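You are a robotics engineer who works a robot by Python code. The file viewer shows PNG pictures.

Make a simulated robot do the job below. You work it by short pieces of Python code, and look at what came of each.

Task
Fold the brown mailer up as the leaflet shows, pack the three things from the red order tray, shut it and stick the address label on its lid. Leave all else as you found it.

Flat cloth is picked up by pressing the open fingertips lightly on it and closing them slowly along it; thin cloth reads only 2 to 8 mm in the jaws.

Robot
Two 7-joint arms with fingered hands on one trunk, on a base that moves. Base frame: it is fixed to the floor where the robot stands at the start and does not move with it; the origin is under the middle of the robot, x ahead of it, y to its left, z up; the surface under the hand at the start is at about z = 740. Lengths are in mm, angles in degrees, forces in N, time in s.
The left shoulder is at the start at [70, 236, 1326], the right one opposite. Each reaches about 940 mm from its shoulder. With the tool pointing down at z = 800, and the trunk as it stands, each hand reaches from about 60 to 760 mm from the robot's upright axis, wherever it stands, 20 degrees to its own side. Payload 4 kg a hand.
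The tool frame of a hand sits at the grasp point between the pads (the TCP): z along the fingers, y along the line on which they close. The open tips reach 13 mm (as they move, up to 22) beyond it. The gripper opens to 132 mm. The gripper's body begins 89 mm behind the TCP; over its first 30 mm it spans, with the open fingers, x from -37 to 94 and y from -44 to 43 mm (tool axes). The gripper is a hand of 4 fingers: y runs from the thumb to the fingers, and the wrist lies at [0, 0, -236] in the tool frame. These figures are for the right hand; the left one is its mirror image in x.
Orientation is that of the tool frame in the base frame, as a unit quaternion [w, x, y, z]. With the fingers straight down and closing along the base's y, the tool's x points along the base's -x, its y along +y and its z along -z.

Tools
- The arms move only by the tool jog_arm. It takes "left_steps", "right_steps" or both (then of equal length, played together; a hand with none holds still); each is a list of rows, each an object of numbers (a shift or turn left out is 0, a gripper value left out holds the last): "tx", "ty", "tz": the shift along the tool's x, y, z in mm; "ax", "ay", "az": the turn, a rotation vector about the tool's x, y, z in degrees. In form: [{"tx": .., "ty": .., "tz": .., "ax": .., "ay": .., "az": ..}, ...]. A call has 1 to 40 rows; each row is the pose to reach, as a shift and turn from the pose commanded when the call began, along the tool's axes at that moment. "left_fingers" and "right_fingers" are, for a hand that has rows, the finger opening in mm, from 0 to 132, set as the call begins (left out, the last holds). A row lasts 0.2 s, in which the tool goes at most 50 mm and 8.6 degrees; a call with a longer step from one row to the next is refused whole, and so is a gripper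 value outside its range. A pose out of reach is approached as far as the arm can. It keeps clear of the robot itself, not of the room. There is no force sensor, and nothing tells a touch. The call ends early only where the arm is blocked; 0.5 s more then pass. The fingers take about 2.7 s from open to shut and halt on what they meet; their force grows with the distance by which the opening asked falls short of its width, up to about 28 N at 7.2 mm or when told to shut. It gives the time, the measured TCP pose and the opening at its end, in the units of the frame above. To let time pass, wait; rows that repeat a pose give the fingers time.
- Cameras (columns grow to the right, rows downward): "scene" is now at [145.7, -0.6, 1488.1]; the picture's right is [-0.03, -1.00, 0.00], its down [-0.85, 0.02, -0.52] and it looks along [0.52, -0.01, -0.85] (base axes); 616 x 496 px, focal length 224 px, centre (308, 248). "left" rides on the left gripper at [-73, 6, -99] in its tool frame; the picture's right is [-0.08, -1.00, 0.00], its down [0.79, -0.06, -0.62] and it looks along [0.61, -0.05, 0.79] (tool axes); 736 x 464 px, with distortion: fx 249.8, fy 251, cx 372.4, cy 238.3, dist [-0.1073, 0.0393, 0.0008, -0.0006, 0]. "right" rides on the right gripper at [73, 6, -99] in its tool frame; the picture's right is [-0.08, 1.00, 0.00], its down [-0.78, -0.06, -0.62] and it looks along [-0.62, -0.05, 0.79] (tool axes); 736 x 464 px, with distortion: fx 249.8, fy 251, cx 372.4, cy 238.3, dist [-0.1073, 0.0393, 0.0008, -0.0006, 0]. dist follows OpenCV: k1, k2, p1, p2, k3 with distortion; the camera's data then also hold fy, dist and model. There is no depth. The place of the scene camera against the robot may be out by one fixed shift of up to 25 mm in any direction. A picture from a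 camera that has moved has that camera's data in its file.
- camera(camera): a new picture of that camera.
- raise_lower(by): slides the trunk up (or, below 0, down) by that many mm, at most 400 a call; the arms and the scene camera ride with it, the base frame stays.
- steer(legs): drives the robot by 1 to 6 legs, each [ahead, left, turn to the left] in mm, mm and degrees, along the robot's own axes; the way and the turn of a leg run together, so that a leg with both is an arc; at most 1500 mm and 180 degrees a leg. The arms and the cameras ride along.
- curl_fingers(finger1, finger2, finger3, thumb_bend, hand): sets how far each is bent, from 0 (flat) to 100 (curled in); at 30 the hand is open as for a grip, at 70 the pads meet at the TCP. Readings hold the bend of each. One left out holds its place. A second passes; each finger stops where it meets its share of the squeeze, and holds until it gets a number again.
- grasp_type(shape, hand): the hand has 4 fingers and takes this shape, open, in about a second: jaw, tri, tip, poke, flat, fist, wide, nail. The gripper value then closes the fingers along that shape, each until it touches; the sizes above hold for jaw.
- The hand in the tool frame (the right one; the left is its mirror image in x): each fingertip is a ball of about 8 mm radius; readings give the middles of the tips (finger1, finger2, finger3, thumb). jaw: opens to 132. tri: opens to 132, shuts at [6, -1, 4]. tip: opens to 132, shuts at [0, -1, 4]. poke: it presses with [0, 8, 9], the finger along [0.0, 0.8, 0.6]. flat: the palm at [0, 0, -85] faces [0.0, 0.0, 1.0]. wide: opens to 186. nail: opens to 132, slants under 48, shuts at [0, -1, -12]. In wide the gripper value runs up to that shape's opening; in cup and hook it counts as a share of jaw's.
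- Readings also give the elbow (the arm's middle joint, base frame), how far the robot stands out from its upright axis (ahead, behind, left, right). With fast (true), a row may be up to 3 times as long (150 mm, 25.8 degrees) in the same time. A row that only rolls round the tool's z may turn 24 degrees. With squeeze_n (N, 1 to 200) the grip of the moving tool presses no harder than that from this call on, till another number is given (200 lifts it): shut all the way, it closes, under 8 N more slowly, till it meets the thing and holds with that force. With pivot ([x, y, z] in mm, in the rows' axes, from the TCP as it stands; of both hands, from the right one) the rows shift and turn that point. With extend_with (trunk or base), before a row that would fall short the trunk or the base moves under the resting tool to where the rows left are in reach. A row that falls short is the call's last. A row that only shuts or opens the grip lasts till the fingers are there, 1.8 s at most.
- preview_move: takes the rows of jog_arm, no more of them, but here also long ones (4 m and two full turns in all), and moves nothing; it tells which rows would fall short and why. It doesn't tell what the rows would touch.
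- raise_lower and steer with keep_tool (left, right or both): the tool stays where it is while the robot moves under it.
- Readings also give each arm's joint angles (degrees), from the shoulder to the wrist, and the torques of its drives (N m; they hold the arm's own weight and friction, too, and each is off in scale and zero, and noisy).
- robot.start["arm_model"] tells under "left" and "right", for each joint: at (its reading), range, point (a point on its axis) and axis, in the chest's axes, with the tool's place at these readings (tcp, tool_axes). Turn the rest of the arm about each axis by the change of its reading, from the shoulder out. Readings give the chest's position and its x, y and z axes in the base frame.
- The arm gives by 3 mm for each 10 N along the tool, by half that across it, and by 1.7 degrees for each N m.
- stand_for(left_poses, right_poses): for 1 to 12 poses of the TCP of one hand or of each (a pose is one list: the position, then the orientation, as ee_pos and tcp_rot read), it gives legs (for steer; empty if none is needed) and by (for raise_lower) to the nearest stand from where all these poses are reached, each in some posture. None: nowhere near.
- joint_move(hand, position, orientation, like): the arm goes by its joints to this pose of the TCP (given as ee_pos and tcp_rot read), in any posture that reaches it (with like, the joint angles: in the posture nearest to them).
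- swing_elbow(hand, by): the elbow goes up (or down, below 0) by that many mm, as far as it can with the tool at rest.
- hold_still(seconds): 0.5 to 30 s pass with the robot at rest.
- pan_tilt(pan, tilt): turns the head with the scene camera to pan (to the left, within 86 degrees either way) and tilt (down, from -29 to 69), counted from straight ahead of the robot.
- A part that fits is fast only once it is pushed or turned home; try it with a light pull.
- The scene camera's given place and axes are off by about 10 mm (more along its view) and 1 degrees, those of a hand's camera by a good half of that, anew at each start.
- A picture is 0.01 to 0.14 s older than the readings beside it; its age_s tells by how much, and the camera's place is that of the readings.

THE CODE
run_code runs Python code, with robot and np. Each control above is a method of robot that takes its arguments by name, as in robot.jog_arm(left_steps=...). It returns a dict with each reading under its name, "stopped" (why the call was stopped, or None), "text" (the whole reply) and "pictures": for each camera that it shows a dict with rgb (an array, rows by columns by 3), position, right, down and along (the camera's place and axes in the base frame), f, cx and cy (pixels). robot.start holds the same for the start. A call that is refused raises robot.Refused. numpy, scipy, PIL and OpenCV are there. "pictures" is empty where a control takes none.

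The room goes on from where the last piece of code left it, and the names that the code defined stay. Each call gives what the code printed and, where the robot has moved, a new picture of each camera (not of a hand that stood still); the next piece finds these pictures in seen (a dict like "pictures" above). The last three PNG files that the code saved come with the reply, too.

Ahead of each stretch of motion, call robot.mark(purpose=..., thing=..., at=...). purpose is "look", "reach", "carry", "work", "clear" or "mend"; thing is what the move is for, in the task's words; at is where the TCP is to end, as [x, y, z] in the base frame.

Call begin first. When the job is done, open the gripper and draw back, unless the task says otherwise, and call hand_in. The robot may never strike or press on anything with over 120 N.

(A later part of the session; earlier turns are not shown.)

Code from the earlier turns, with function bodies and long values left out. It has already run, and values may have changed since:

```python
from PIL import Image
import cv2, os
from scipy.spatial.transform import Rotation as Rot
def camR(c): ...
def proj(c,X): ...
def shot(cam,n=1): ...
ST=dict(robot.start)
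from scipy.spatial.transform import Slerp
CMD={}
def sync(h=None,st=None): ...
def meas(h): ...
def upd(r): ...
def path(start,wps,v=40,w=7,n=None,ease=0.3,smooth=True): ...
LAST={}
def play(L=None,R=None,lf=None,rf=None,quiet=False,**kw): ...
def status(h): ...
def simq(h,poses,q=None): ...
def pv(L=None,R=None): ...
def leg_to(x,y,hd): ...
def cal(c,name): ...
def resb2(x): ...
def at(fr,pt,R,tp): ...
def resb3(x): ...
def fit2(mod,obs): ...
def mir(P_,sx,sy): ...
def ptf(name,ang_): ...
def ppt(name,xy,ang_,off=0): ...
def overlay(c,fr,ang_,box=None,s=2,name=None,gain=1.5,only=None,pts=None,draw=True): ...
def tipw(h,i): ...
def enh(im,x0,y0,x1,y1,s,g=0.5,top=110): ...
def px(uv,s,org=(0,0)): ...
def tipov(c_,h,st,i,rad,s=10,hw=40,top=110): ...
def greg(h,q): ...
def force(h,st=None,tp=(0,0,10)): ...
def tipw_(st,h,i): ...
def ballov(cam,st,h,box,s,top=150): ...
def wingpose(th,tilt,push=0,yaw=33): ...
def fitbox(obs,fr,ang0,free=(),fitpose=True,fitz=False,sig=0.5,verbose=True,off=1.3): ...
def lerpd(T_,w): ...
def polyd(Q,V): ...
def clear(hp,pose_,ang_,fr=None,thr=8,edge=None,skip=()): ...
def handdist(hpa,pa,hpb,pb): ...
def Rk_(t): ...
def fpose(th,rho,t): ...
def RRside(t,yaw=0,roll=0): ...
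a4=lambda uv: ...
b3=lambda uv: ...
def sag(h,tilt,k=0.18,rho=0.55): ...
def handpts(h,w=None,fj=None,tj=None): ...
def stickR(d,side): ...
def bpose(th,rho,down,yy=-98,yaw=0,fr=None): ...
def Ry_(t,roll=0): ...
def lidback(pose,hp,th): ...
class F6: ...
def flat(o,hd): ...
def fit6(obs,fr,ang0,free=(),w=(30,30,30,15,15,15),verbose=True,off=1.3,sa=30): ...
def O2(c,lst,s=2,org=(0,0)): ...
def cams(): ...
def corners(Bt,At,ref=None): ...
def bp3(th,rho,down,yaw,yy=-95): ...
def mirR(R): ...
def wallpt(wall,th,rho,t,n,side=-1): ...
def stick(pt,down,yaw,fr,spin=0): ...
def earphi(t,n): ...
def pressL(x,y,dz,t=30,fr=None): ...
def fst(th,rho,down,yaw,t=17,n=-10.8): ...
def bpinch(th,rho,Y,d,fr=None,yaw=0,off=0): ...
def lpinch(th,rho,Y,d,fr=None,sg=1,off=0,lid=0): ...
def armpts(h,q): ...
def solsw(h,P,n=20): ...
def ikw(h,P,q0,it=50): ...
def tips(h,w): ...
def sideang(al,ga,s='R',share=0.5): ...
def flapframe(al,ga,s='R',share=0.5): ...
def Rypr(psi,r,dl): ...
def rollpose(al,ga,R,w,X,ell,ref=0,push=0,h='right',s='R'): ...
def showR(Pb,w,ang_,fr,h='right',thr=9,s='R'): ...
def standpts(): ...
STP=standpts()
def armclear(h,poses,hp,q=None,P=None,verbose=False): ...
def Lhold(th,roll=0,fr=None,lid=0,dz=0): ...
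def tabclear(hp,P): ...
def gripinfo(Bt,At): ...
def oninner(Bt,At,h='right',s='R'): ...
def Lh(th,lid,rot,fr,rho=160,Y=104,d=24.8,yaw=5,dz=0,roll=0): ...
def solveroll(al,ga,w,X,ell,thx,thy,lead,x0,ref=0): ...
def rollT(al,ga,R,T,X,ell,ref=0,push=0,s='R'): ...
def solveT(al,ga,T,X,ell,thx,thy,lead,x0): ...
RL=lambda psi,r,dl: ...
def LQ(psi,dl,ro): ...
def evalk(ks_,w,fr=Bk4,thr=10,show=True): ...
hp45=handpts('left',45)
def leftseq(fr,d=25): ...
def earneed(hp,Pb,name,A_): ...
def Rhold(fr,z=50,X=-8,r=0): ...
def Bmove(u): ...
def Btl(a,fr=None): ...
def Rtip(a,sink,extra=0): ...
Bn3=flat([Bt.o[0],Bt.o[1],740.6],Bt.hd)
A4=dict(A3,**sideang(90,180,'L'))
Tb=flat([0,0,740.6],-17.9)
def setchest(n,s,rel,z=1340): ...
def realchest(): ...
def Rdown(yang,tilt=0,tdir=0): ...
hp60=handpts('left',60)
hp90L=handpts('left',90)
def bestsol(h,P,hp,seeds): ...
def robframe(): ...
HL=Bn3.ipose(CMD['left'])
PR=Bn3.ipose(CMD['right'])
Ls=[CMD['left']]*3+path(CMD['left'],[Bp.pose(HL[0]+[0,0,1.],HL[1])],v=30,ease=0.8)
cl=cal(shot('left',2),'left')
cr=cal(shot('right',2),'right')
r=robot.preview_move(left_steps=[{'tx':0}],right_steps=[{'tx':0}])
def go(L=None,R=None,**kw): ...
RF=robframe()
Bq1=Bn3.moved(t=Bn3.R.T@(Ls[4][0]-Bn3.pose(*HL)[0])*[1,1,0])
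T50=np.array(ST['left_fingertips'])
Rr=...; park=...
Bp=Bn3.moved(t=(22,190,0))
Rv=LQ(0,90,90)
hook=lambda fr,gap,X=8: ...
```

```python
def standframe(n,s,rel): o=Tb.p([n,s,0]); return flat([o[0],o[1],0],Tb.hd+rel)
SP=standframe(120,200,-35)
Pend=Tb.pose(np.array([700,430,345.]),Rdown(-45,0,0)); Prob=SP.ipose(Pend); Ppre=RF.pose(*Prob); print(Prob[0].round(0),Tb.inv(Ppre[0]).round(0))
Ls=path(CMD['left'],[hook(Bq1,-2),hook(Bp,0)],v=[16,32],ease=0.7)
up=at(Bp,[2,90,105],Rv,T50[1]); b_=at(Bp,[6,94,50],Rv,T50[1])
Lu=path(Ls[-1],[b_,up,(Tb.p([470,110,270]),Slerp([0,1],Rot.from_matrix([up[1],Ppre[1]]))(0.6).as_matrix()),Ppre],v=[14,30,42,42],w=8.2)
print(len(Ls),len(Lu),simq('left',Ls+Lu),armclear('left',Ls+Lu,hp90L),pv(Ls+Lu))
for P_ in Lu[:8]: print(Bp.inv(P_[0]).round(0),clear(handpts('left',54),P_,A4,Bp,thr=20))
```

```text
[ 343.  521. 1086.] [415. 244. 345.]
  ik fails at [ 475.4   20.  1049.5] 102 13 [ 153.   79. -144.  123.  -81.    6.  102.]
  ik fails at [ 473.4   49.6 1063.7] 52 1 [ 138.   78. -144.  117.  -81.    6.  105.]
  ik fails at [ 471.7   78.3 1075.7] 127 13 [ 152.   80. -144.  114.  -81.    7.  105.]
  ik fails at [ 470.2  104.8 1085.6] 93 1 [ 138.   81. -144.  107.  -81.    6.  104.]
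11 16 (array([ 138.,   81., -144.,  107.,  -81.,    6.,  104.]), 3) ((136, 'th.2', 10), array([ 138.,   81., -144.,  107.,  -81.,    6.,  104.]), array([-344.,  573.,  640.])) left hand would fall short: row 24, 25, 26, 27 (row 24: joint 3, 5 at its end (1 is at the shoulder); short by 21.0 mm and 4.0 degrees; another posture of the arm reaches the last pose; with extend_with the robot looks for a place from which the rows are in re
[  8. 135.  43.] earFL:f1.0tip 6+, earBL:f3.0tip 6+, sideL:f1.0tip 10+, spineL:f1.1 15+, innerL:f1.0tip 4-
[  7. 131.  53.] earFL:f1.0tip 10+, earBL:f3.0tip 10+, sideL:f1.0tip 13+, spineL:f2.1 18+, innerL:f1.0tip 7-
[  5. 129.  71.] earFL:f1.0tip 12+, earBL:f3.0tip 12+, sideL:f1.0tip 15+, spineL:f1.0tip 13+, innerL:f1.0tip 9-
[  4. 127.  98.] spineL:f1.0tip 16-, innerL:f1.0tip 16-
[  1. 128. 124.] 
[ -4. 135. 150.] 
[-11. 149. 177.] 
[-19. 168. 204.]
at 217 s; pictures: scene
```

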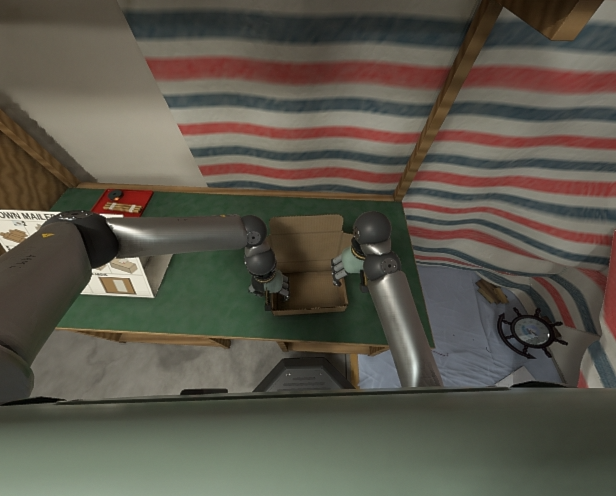

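```python
for pt,ya,t,td in (([740,450,335],-45,25,15),([740,450,335],-35,32,10),([760,450,335],-20,30,10)):
    Pend=Tb.pose(np.array(pt,float),Rdown(ya,t,td)); Prob=SP.ipose(Pend); Ppre=RF.pose(*Prob)
    Lu=path(Ls[-1],[b_,up,(Tb.p([490,120,255]),Slerp([0,1],Rot.from_matrix([up[1],Ppre[1]]))(0.65).as_matrix()),Ppre],v=[14,30,42,42],w=8.2)
    print(Tb.inv(Ppre[0]).round(0),len(Lu),simq('left',Ls+Lu),armclear('left',Ls+Lu,hp90L),pv(Ls+Lu))
    cpos=Pend[0]+Pend[1]@[-73,6,-99]; Rc=Pend[1]@np.array([[-0.08,-1,0],[0.79,-0.06,-0.62],[0.61,-0.05,0.79]]).T
    cc_=dict(cl,position=cpos,right=Rc[:,0],down=Rc[:,1],along=Rc[:,2]); print(proj(cc_,Tb.p([[920,570,25],[860,520,18],[775,555,22]])).round(0).tolist())
```

```text
ik fails at [ 502.4   13.4 1026.2] 6 1 [ 138.   83. -144.  134.  -81.  -21.  111.]
  ik fails at [ 501.9   45.2 1040.9] 28 0 [ 137.   82. -144.  131.  -81.  -21.  114.]
  ik fails at [ 501.3   77.6 1054.1] 51 0 [ 138.   84. -144.  127.  -81.  -22.  112.]
  ik fails at [ 500.7  109.  1065.7] 118 15 [ 67.  96. -53. 128. -81. -12. 103.]
[433. 285. 335.] 17 (array([ 47., 107., -51., 130., -75., -17., 107.]), 3) ((123, 'f3.0tip', 23), array([ 47., 107., -51., 130., -75., -17., 107.]), array([-456.,  573.,  668.])) left hand would fall short: row 25, 26, 27, 28 (row 25: joint 3, 5 at its end (1 is at the shoulder); short by 30.0 mm and 4.0 degrees; another posture of the arm reaches the last pose; with extend_with the robot looks for a place from which the rows are in re
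[[386.0, 151.0], [395.0, 112.0], [452.0, 102.0]]
  ik fails at [ 502.4   12.7 1025.3] 10 1 [ 138.   87. -144.  138.  -81.  -30.  119.]
  ik fails at [ 501.9   44.5 1039.8] 31 2 [ 138.   88. -144.  136.  -81.  -32.  122.]
[433. 285. 335.] 18 (array([ 64., 109., -68., 134., -72., -27., 116.]), 3) ((125, 'f3.0tip', 24), array([ 64., 109., -68., 134., -72., -27., 116.]), array([-483.,  572.,  649.])) left hand would fall short: row 26, 27, 28, 29 (row 26: joint 5 at its end (1 is at the shoulder); short by 34.0 mm and 6.0 degrees; another posture of the arm reaches the last pose; with extend_with the robot looks for a place from which the rows are in reach
[[401.0, 142.0], [419.0, 105.0], [478.0, 109.0]]
[449. 298. 335.] 20 (array([ 24., 117., -42., 130., -54., -19., 132.]), 3) ((120, 'f3.0tip', 26), array([ 24., 117., -42., 130., -54., -19., 132.]), array([-448.,  553.,  736.])) every row is in reach
[[394.0, 151.0], [421.0, 120.0], [476.0, 138.0]]
at 217 s; pictures: scene
```

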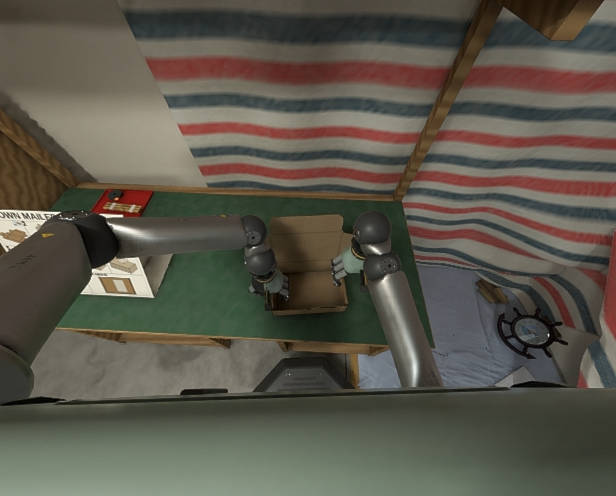

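```python
def legframes(lg,N=12,RF0=None):
    RF0=RF0 or robframe(); out=[]
    for u in np.linspace(0,1,N+1):
        th=np.radians(lg[2]*u)
        V=np.eye(2) if abs(th)<1e-6 else np.array([[np.sin(th),-(1-np.cos(th))],[1-np.cos(th),np.sin(th)]])/th
        d=V@np.array(lg[:2])*u; o=RF0.p([d[0],d[1],0]); out.append(flat(o,RF0.hd+lg[2]*u))
    return out
def stpclear(hp,P):
    W=P[0]+hp[1][:,:3]@P[1].T; return round((np.linalg.norm(W[:,None]-STP,axis=-1).min(1)-hp[1][:,3]).min())
lg=leg_to(SP.o[0],SP.o[1],SP.hd); print(lg)
Pend=Tb.pose(np.array([615,135,245.]),Rdown(-75,15,-20)); Ppre=RF.pose(*SP.ipose(Pend)); print(Bp.inv(Ppre[0]).round(0))
Lu=path(Ls[-1],[b_,up,Ppre],v=[14,30,38],w=8.2); print(len(Lu),simq('left',Ls+Lu),pv(Ls+Lu))
for P_ in Lu[3:]: print(Bp.inv(P_[0]).round(0),clear(hp60,P_,A4,Bp,thr=30))
hp70R=handpts('right',70)
for f in legframes(lg):
    PL=f.pose(*RF.ipose(Ppre)); PR_=f.pose(*RF.ipose(CMD['right']))
    print(Tb.inv(f.o).round(0)[:2],Tb.inv(PL[0]).round(0),stpclear(hp60,PL),clear(hp60,PL,A4,Bp,thr=50),'| R',Tb.inv(PR_[0]).round(0),clear(hp70R,PR_,A4,Bp,thr=50))
```

```text
[-128.2, 495.4, -39.4]
[  7.  77. 245.]
12 (array([ 100.,   48., -113.,  130.,  -75.,  -20.,  130.]), 9) every row is in reach
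[  3. 128. 100.] earFL:f1.0tip 25+, earBL:f3.0tip 24+, sideL:f1.0tip 25+, spineL:f1.0tip 20-, innerL:f1.0tip 20-
[  2. 125. 124.] 
[  2. 121. 147.] 
[  2. 115. 168.] 
[  2. 109. 188.] 
[  3. 101. 206.] 
[  5.  93. 222.] 
[  6.  85. 235.] 
[  7.  77. 245.] 
[ 113. -302.] [537. -38. 245.] 260 lid:f3.0tip 48+, tuck:f3.1 43+ | R [ 544. -424.  145.] 
[ 100. -261.] [539. -22. 245.] 243 lid:f3.0tip 45+, tuck:f3.1 41+ | R [ 524. -408.  145.] 
[  90. -220.] [541.  -6. 245.] 225 lid:f3.0tip 42+, tuck:f3.1 38+, wingL:f3.0tip 47+ | R [ 504. -391.  145.] 
[  82. -178.] [545.  10. 245.] 208 lid:f3.0tip 38+, tuck:f3.0 33+, wingL:f3.0tip 42+ | R [ 486. -372.  145.] 
[  77. -135.] [549.  25. 245.] 190 lid:f3.0tip 36+, tuck:f3.1 30+, wingL:f3.0tip 40+ | R [ 469. -353.  145.] 
[ 74. -93.] [555.  41. 245.] 173 lid:f3.0tip 37+, tuck:f3.1 29+, wingL:f3.0tip 39+ | R [ 452. -332.  145.] 
[ 73. -50.] [561.  55. 245.] 155 lid:f3.0tip 41+, tuck:f3.1 32+, wingL:f3.0tip 38+ | R [ 437. -311.  145.] 
[75. -8.] [568.  70. 245.] 138 lid:f2.0tip 47+, tuck:f3.1 38+, wingL:f3.0tip 39+ | R [ 424. -289.  145.] 
[79. 35.] [576.  84. 245.] 121 tuck:f3.1 46+, wingL:f2.0tip 40+ | R [ 411. -266.  145.] 
[86. 77.] [585.  98. 245.] 103 wingL:f2.0tip 40+ | R [ 400. -242.  145.] 
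[ 95. 119.] [594. 111. 245.] 86 wingL:f2.0tip 41+ | R [ 390. -218.  145.] 
[106. 160.] [604. 123. 245.] 69 wingL:f1.0tip 41+ | R [ 382. -194.  145.] 
[120. 200.] [615. 135. 245.] 52 wingL:f1.0tip 43+ | R [ 375. -168.  145.]
at 217 s; pictures: scene
```

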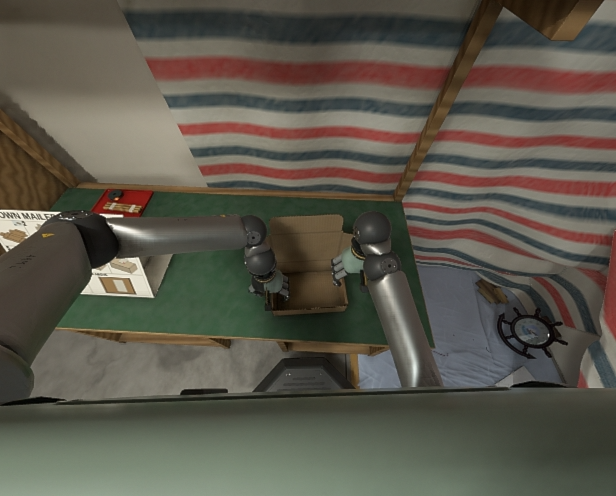

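```python
Pend=Tb.pose(np.array([598,125,240.]),Rdown(-75,15,-20)); Ppre=RF.pose(*SP.ipose(Pend))
Lu=path(Ls[-1],[b_,up,Ppre],v=[14,30,38],w=8.2); print(simq('left',Ls+Lu))
s=pv(Ls+Lu); assert 'every row is in reach' in s,s
robot.mark(purpose='carry',thing='brown mailer: slide it nearer the order tray',at=[float(x) for x in Ls[-1][0]])
r=go(Ls)
robot.mark(purpose='reach',thing='things in the red order tray',at=[float(x) for x in Tb.p([860,520,20])])
r=go(Lu)
cl=cal(shot('left',2),'left'); cr=cal(shot('right',2),'right'); cs=cal(shot('scene',2),'scene')
overlay(cl,Bp,A4,name='a.png',gain=1.6); overlay(cr,Bp,A4,name='b.png',gain=1.5);
```

```text
(array([ 100.,   45., -115.,  131.,  -75.,  -21.,  135.]), 9)
left pos [ 512.2 -142.8  780.4] err [-0.2 -2.6  2.1] rot err [ 0.3 -0.  -0.1] w 49.7 q [  64.   51. -100.   98.  -61.  -20.   45.]
left pos [ 487.7 -217.4  981.5] err [ 0.6 -1.   0.9] rot err [0.  0.  0.3] w 50.2 q [  99.   45. -112.  132.  -78.  -20.  137.]
at 224 s; pictures: scene, left, a.png, b.png
```

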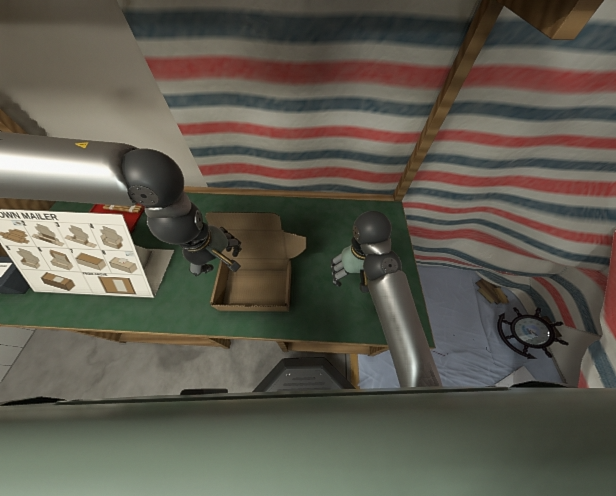

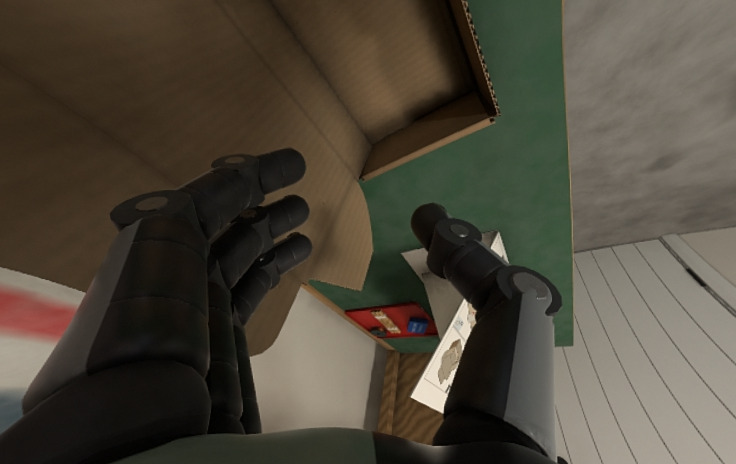

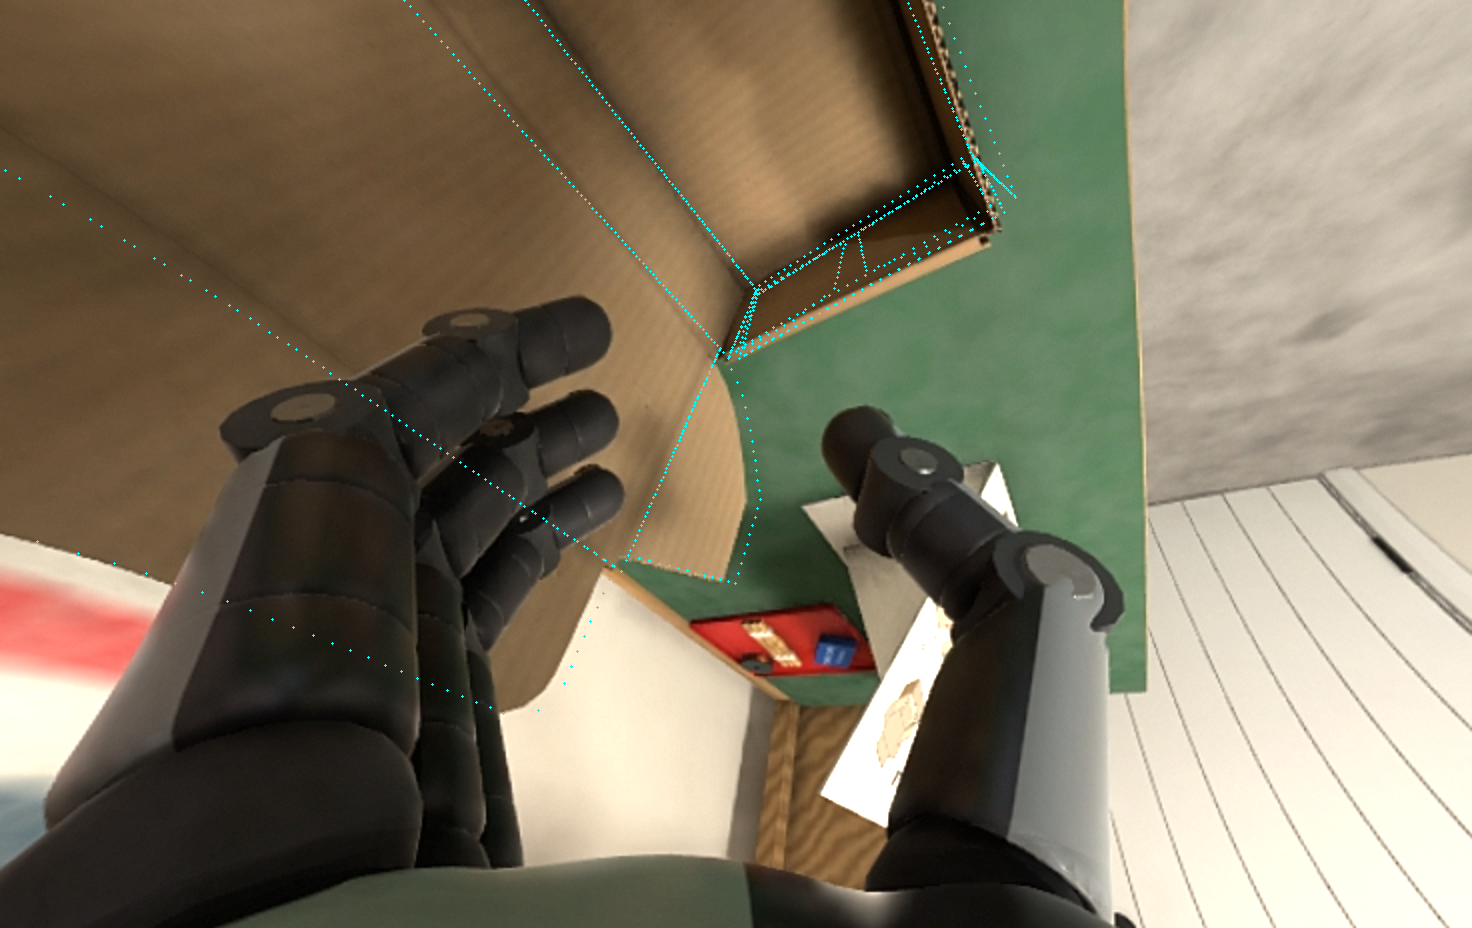

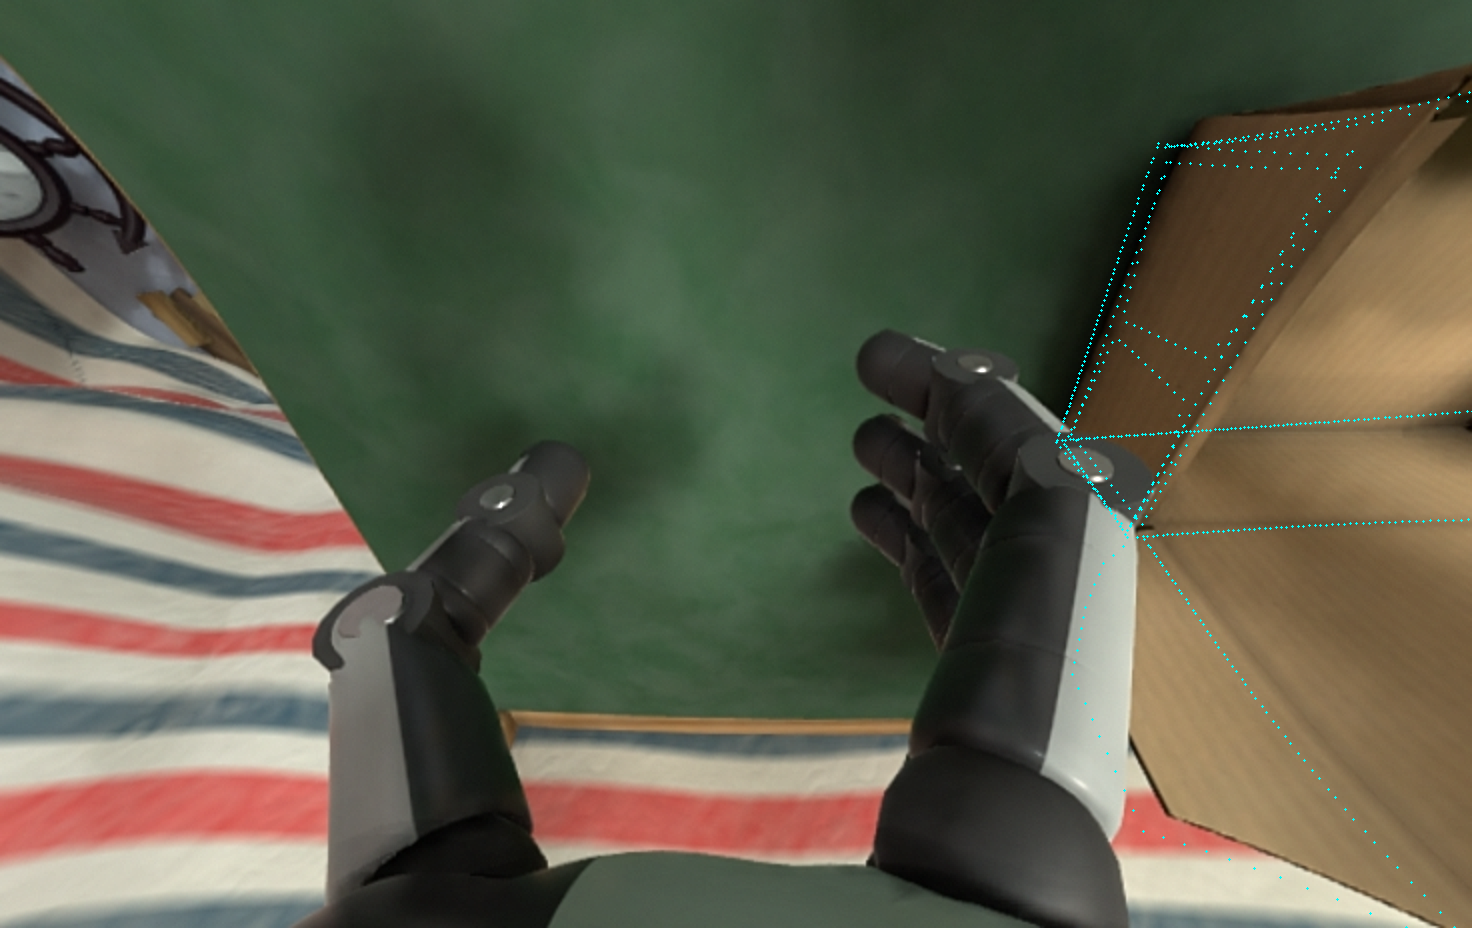

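```python
G=Bp.moved(t=(-10,8,0),r=(0,0,-6)); A5=dict(A4,front=85,back=85,lid=-1,earFL=90,earBL=90,earFR=90,earBR=90)
obs=O2(cl,[('front',(-152,115),(999,229),0),('wingL',(272.8,173.4),(724,581),0),('wingL',(217.9,173.6),(746,500),0),('back',(152,115),(724,357),0)])
obs+=O2(cr,[('sideR',(-78,-118.3),(1196,118),-1.3),('wingR',(272.8,-173.4),(1170,816),0)])
Bt,At=fit6(obs,G,A5,free=('front','back','lid'),w=(30,30,.5,.2,.2,10))
overlay(cl,Bt,At,name='a.png',gain=1.6); overlay(cs,Bt,At,box=(190,190,330,330),s=8,name='c.png',gain=1.4);
print(Tb.inv(Bt.o),Bt.hd)
```

```text
shift [11.9, -2.8, 0.0, -0.3, 0.1, 1.3] {'front': 83.6, 'back': 90.6, 'lid': -7.3} 
res [0.3, 0.7, -0.7, 0.6, 1.3, 0.0, -0.3, -0.0, -1.5, -0.3, 0.1, -0.1]
[ 539.6 -111.     0. ] -15.863336600265853
at 224 s; pictures: a.png, c.png
```

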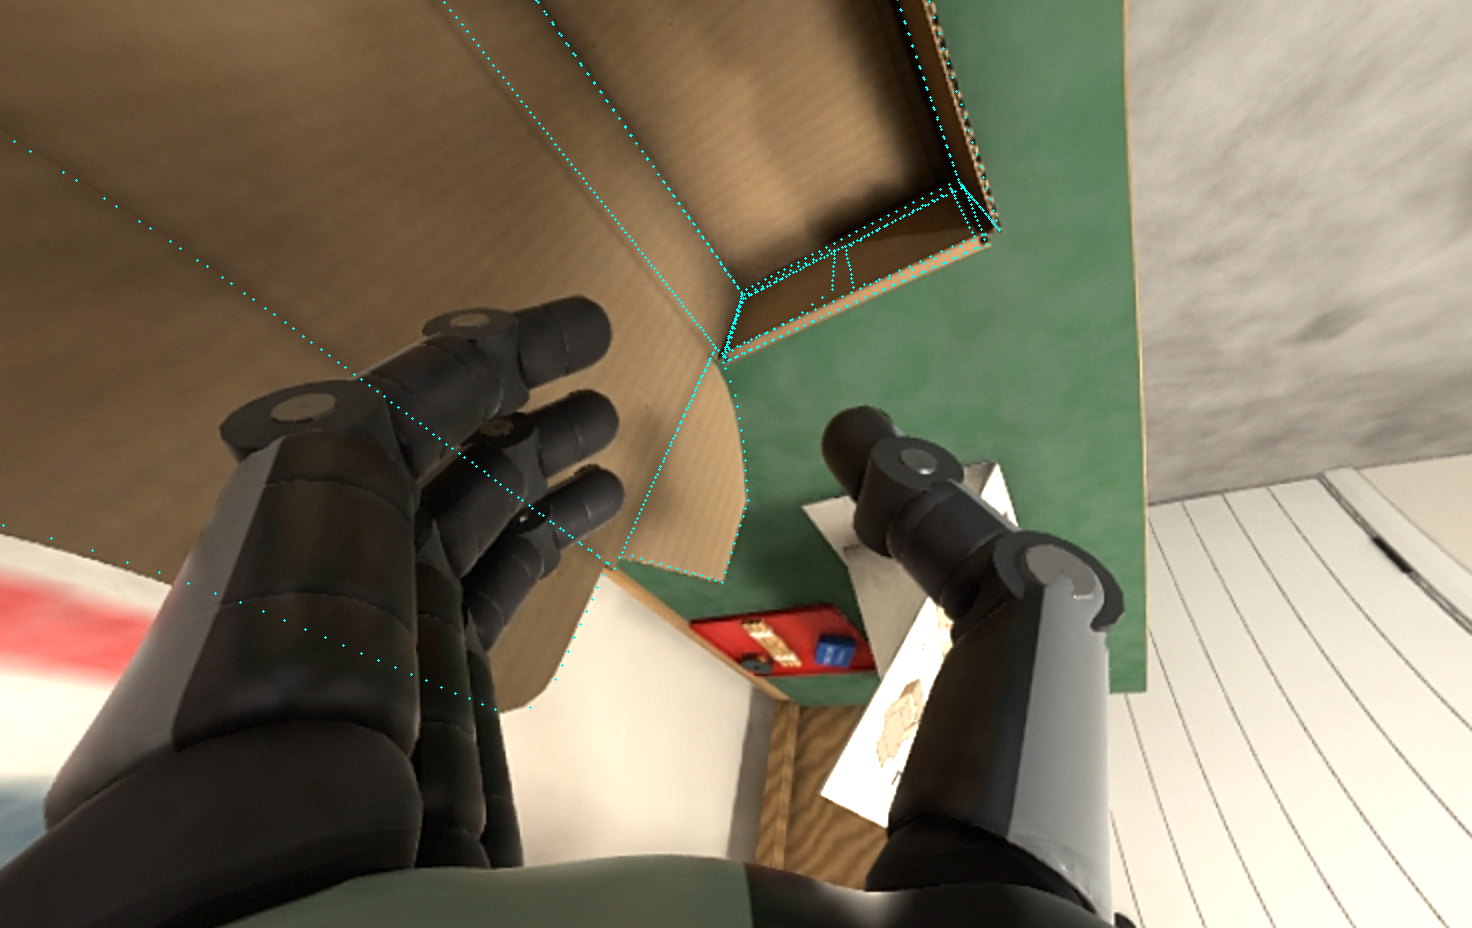

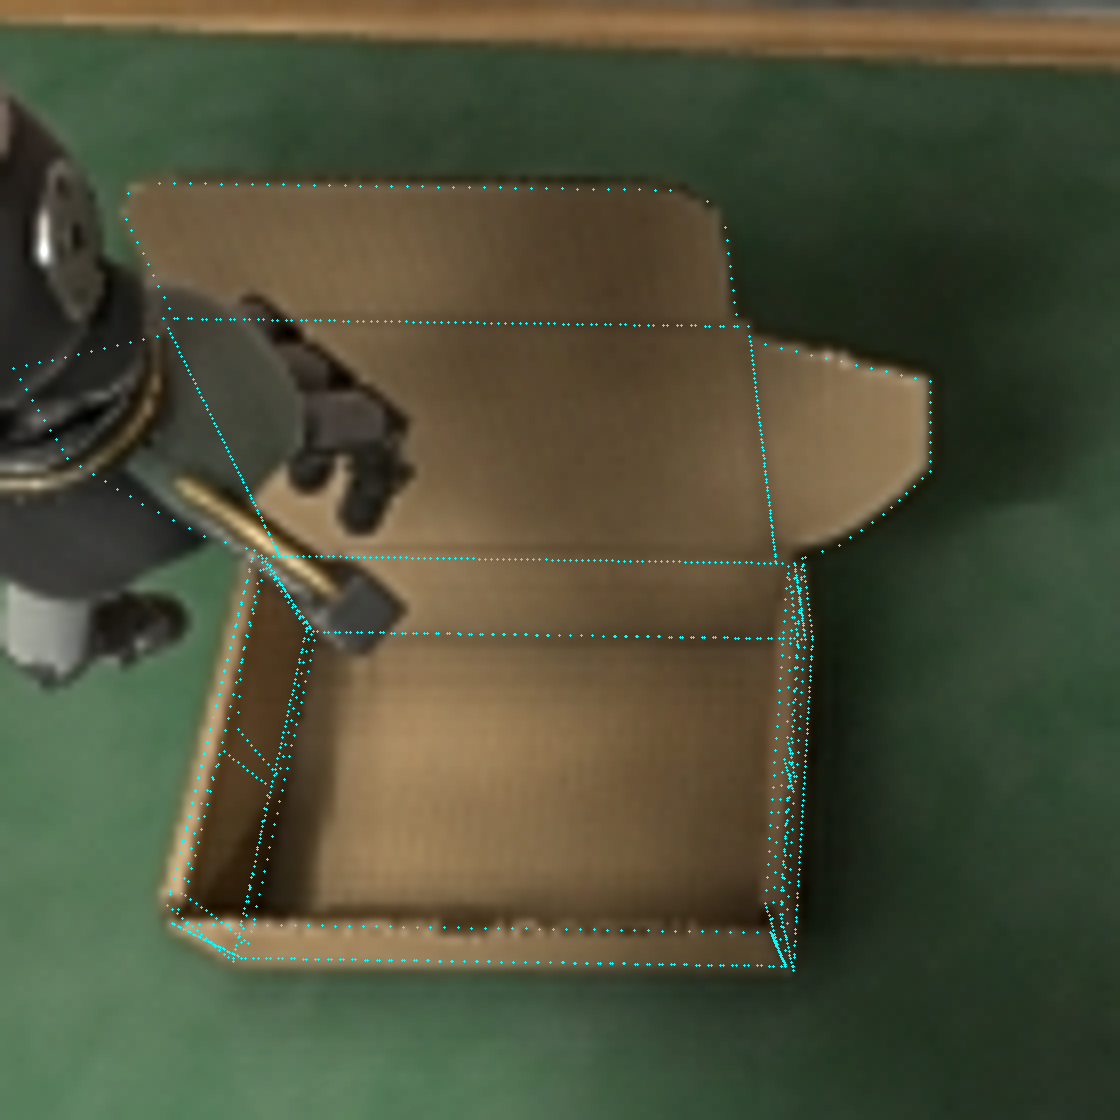

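```python
Bp2=flat([Bt.o[0],Bt.o[1],740.6],Bt.hd).moved(t=(-4,0,0)); A5=dict(At,back=86.5,lid=-2); cL_a=cl
lg=leg_to(SP.o[0],SP.o[1],SP.hd); print(lg,min(stpclear(hp60,f.pose(*RF.ipose(CMD['left']))) for f in legframes(lg)),[clear(hp60,f.pose(*RF.ipose(CMD['left'])),A5,Bp2,thr=35) for f in legframes(lg)])
old={h:RF.ipose(CMD[h]) for h in CMD}; oldm={h:RF.ipose(meas(h)) for h in CMD}
robot.mark(purpose='reach',thing='things in the red order tray',at=[float(x) for x in Pend[0]])
r=upd(robot.steer(legs=[lg])); RF=robframe(); print(r['stopped'],ST['robot x, y, heading'],Tb.inv(RF.o),ST['chest position'],ST['stands out'])
for h in CMD: CMD[h]=RF.pose(*old[h]); status(h)
REAL=dict(c=list(ST['chest position']),A=[list(a) for a in ST['chest axes']])
```

```text
[-128.2, 495.4, -39.4] 66 ['', '', '', '', '', '', 'tuck:f3.1 35+', '', '', '', '', '', '']
None [183.7, 151.2, -53.9] [ 128.3  200.3 -740.6] [184.4, 146.3, 1339.8] [493.0, 288.0, 538.0, 297.0]
left pos [608.7 -75.6 981.6] err [-2.9 -1.   1. ] rot err [0.2 0.1 0.5] w 50.2 q [  98.   45. -112.  132.  -78.  -20.  137.]
right pos [ 303.5 -280.   885.5] err [-2.4  0.  -0.3] rot err [0.1 0.  0.2] w 69.9 q [  -2.    1.  -14.  119.    0. -116.  -78.]
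at 227 s; pictures: scene, right, left
```

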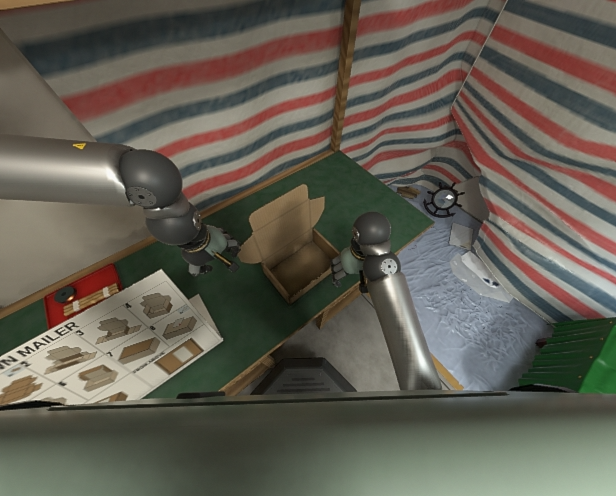

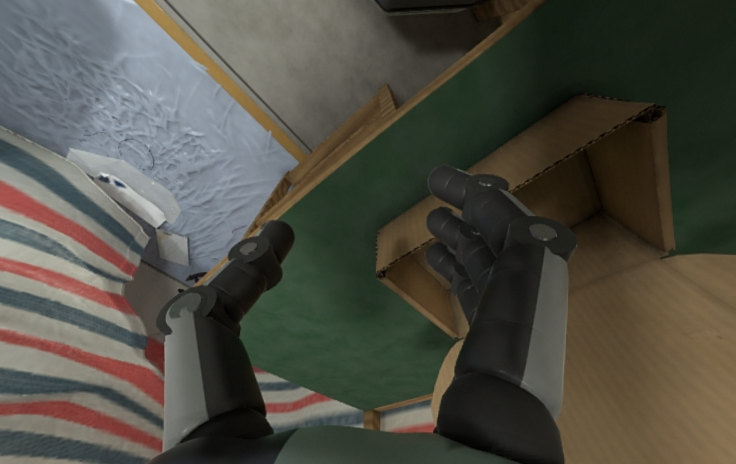

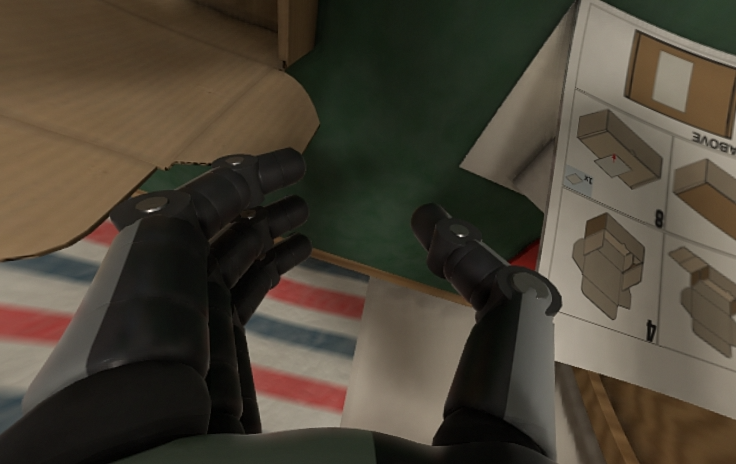

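```python
sync(); CMD['left']=(CMD['left'][0]-[0,0,0.8],CMD['left'][1])
cl=cal(shot('left',3),'left'); cr=cal(shot('right',3),'right'); cs=cal(shot('scene',3),'scene'); cL_b=cl; cS_b=cs
def dots(im,c,W,s,org=(0,0),col=(255,0,0)):
    W=np.array(W,float).reshape(-1,3); d=(W-c['position'])@camR(c).T; W=W[(d[:,2]>10)&(np.hypot(d[:,0],d[:,1])<2.2*d[:,2])]
    if len(W):
        for q in (proj(c,W)-org)*s: cv2.circle(im,(int(q[0]),int(q[1])),1,col,-1)
    return im
Image.fromarray(dots(overlay(cl,Bp2,A5,gain=1.8),cl,STP,2)).save('a.png'); overlay(cr,Bp2,A5,name='b.png',gain=1.6)
Image.fromarray(dots(overlay(cs,Bp2,A5,box=(0,160,380,420),s=4,gain=1.4),cs,STP,4,(0,160))).save('c.png')
```

```text
at 227 s; pictures: a.png, b.png, c.png
```

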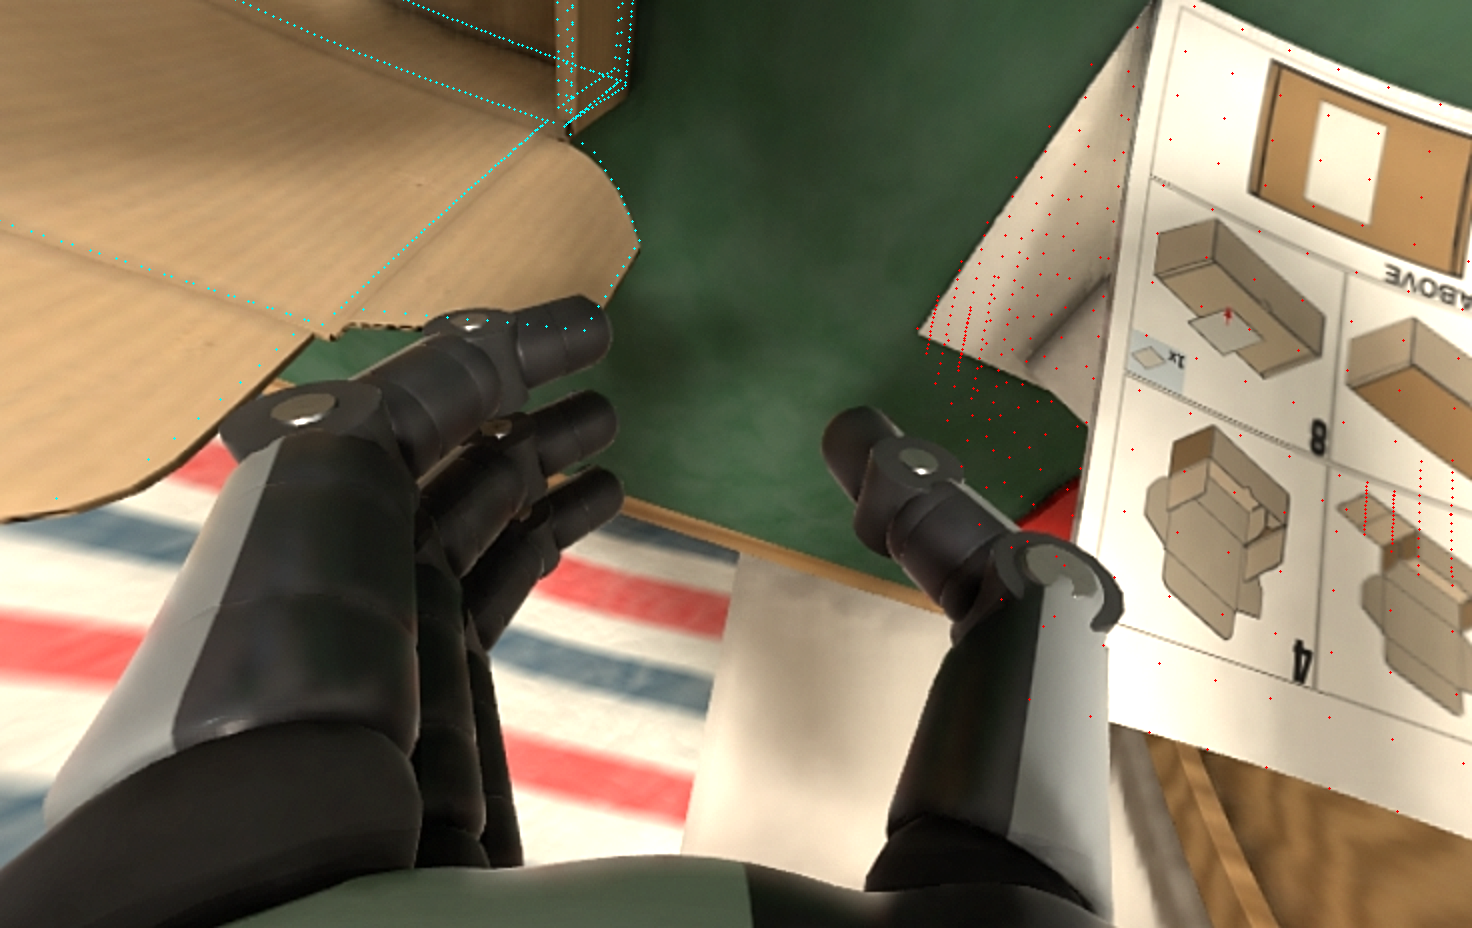

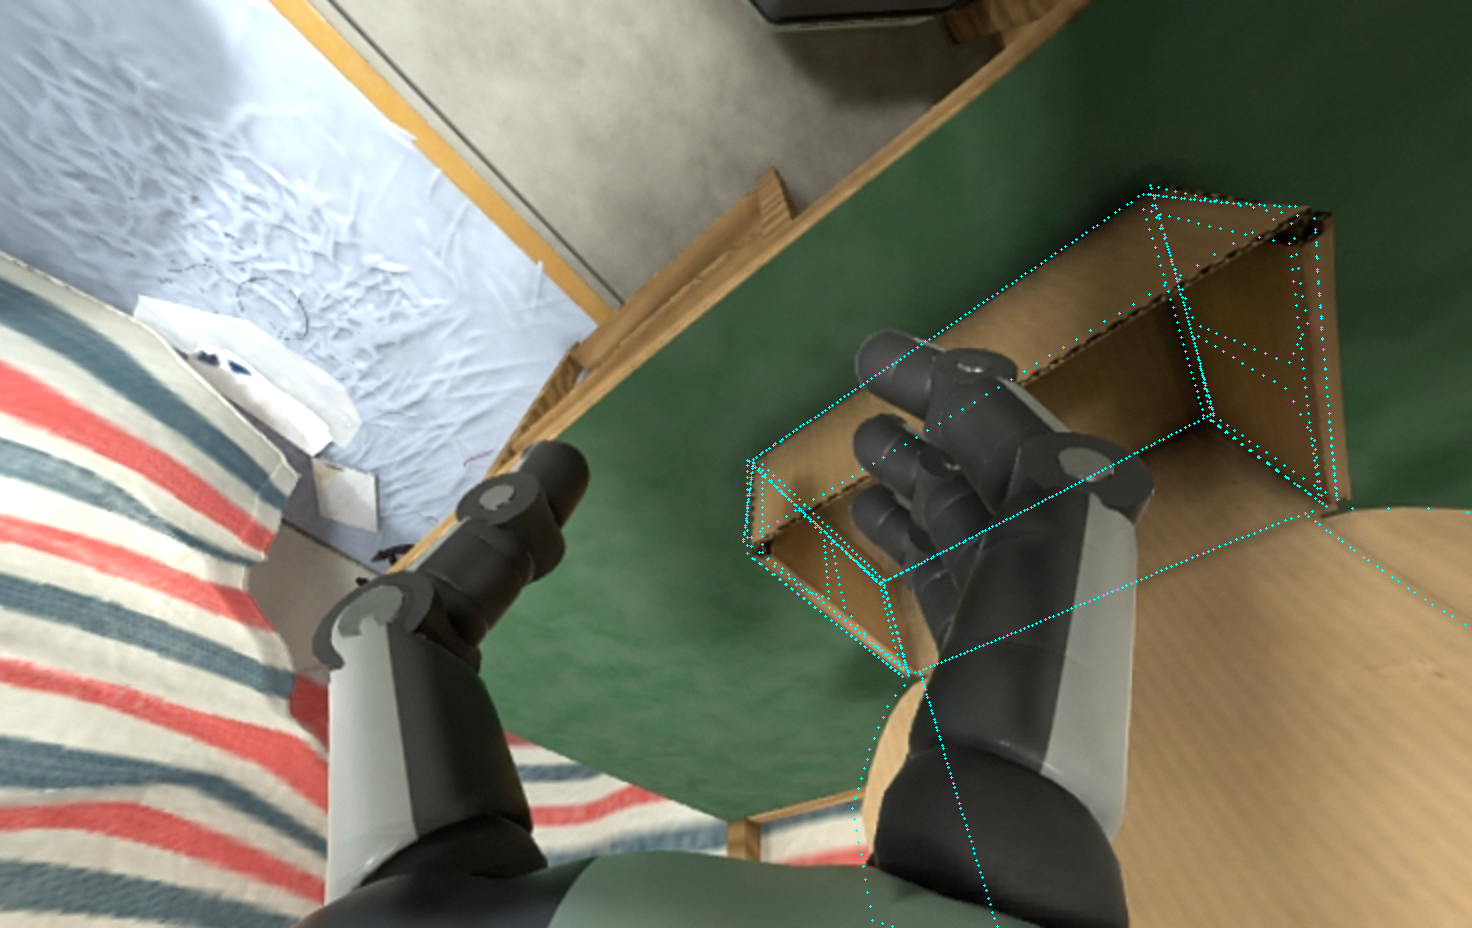

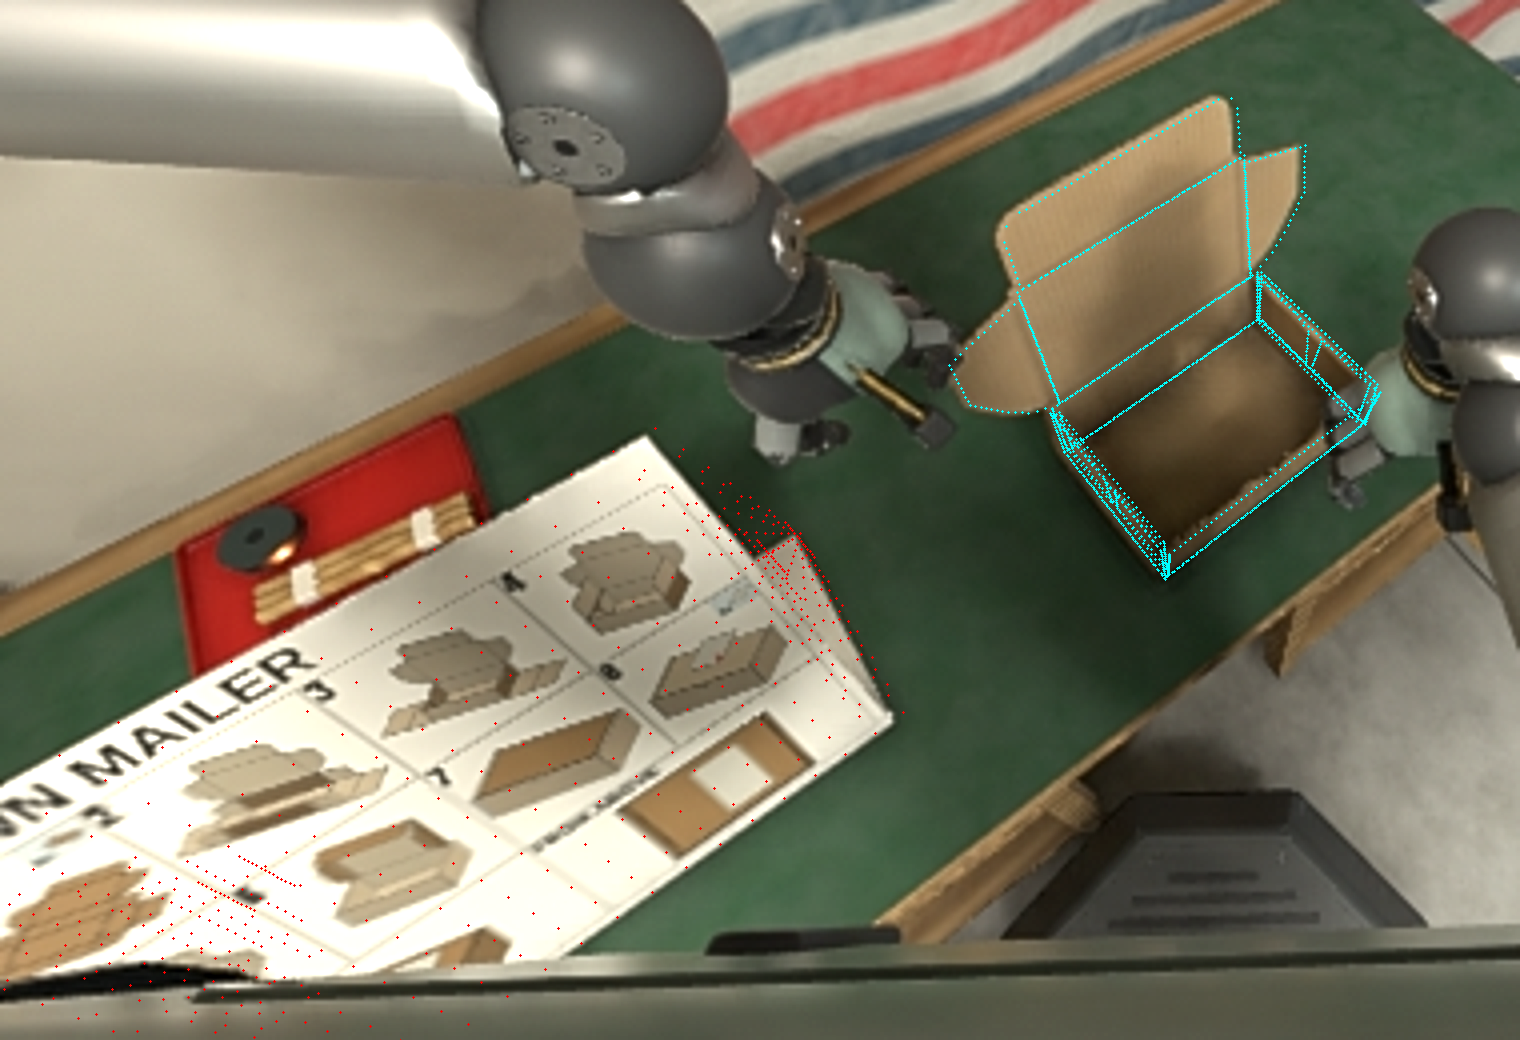

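```python
obs=O2(cl,[('wingL',(217.9,173.6),(640,246),0),('back',(152,115),(566,134),0),('lid',(302,107),(332,337),0),('sideL',(78,118.3),(628,97),-1.3)])
obs+=O2(cr,[('front',(-152,115),(1313,212),0),('front',(-152,-115),(759,543),0),('sideL',(78,194.3),(1350,498),-1.3),('sideL',(-78,194.3),(1333,213),-1.3),('front',(-76.5,115),(1166,188),-1.3),('front',(-76.5,-115),(757,462),-1.3)])
Bt,At=fit6(obs,Bp2,A5,free=('front','back','lid'),w=(30,30,.5,.2,.2,10)); Bp3=flat([Bt.o[0],Bt.o[1],740.6],Bt.hd); A5=dict(At); print(Tb.inv(Bp3.o),Bp3.hd)
o_=Tb.p([493,232,4]); ex=Tb.R@[0,-1,0]; ey=Tb.R@np.array([152,0,260.])/np.hypot(152,260)
def rect(c,a0,a1,b0,b1,s=5,gain=1.5):
    A_,B_=np.meshgrid(np.arange(a0,a1,1/s),np.arange(b1,b0,-1/s)); W=o_+A_[...,None]*ex+B_[...,None]*ey
    uv=(proj(c,W)-.5).astype(np.float32); return np.clip(cv2.remap(c['rgb'],uv[...,0],uv[...,1],cv2.INTER_CUBIC)*gain,0,255).astype(np.uint8)
Image.fromarray(rect(cl,-230,10,-10,200,s=6)).save('a.png')
```

```text
shift [1.9, 2.8, 0.3, 0.1, -0.1, -0.3] {'front': 85.6, 'back': 86.7, 'lid': -2.7} 
res [1.9, 1.8, 1.1, -0.3, -0.1, -0.2, 1.5, -1.7, -0.3, 0.4, -2.8, 0.1, -0.3, 1.0, 1.9, 0.0, -7.0, 1.6, 0.4, -3.0]
[ 537.4 -108.2    0. ] -16.187833783438606
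at 227 s; pictures: a.png
```

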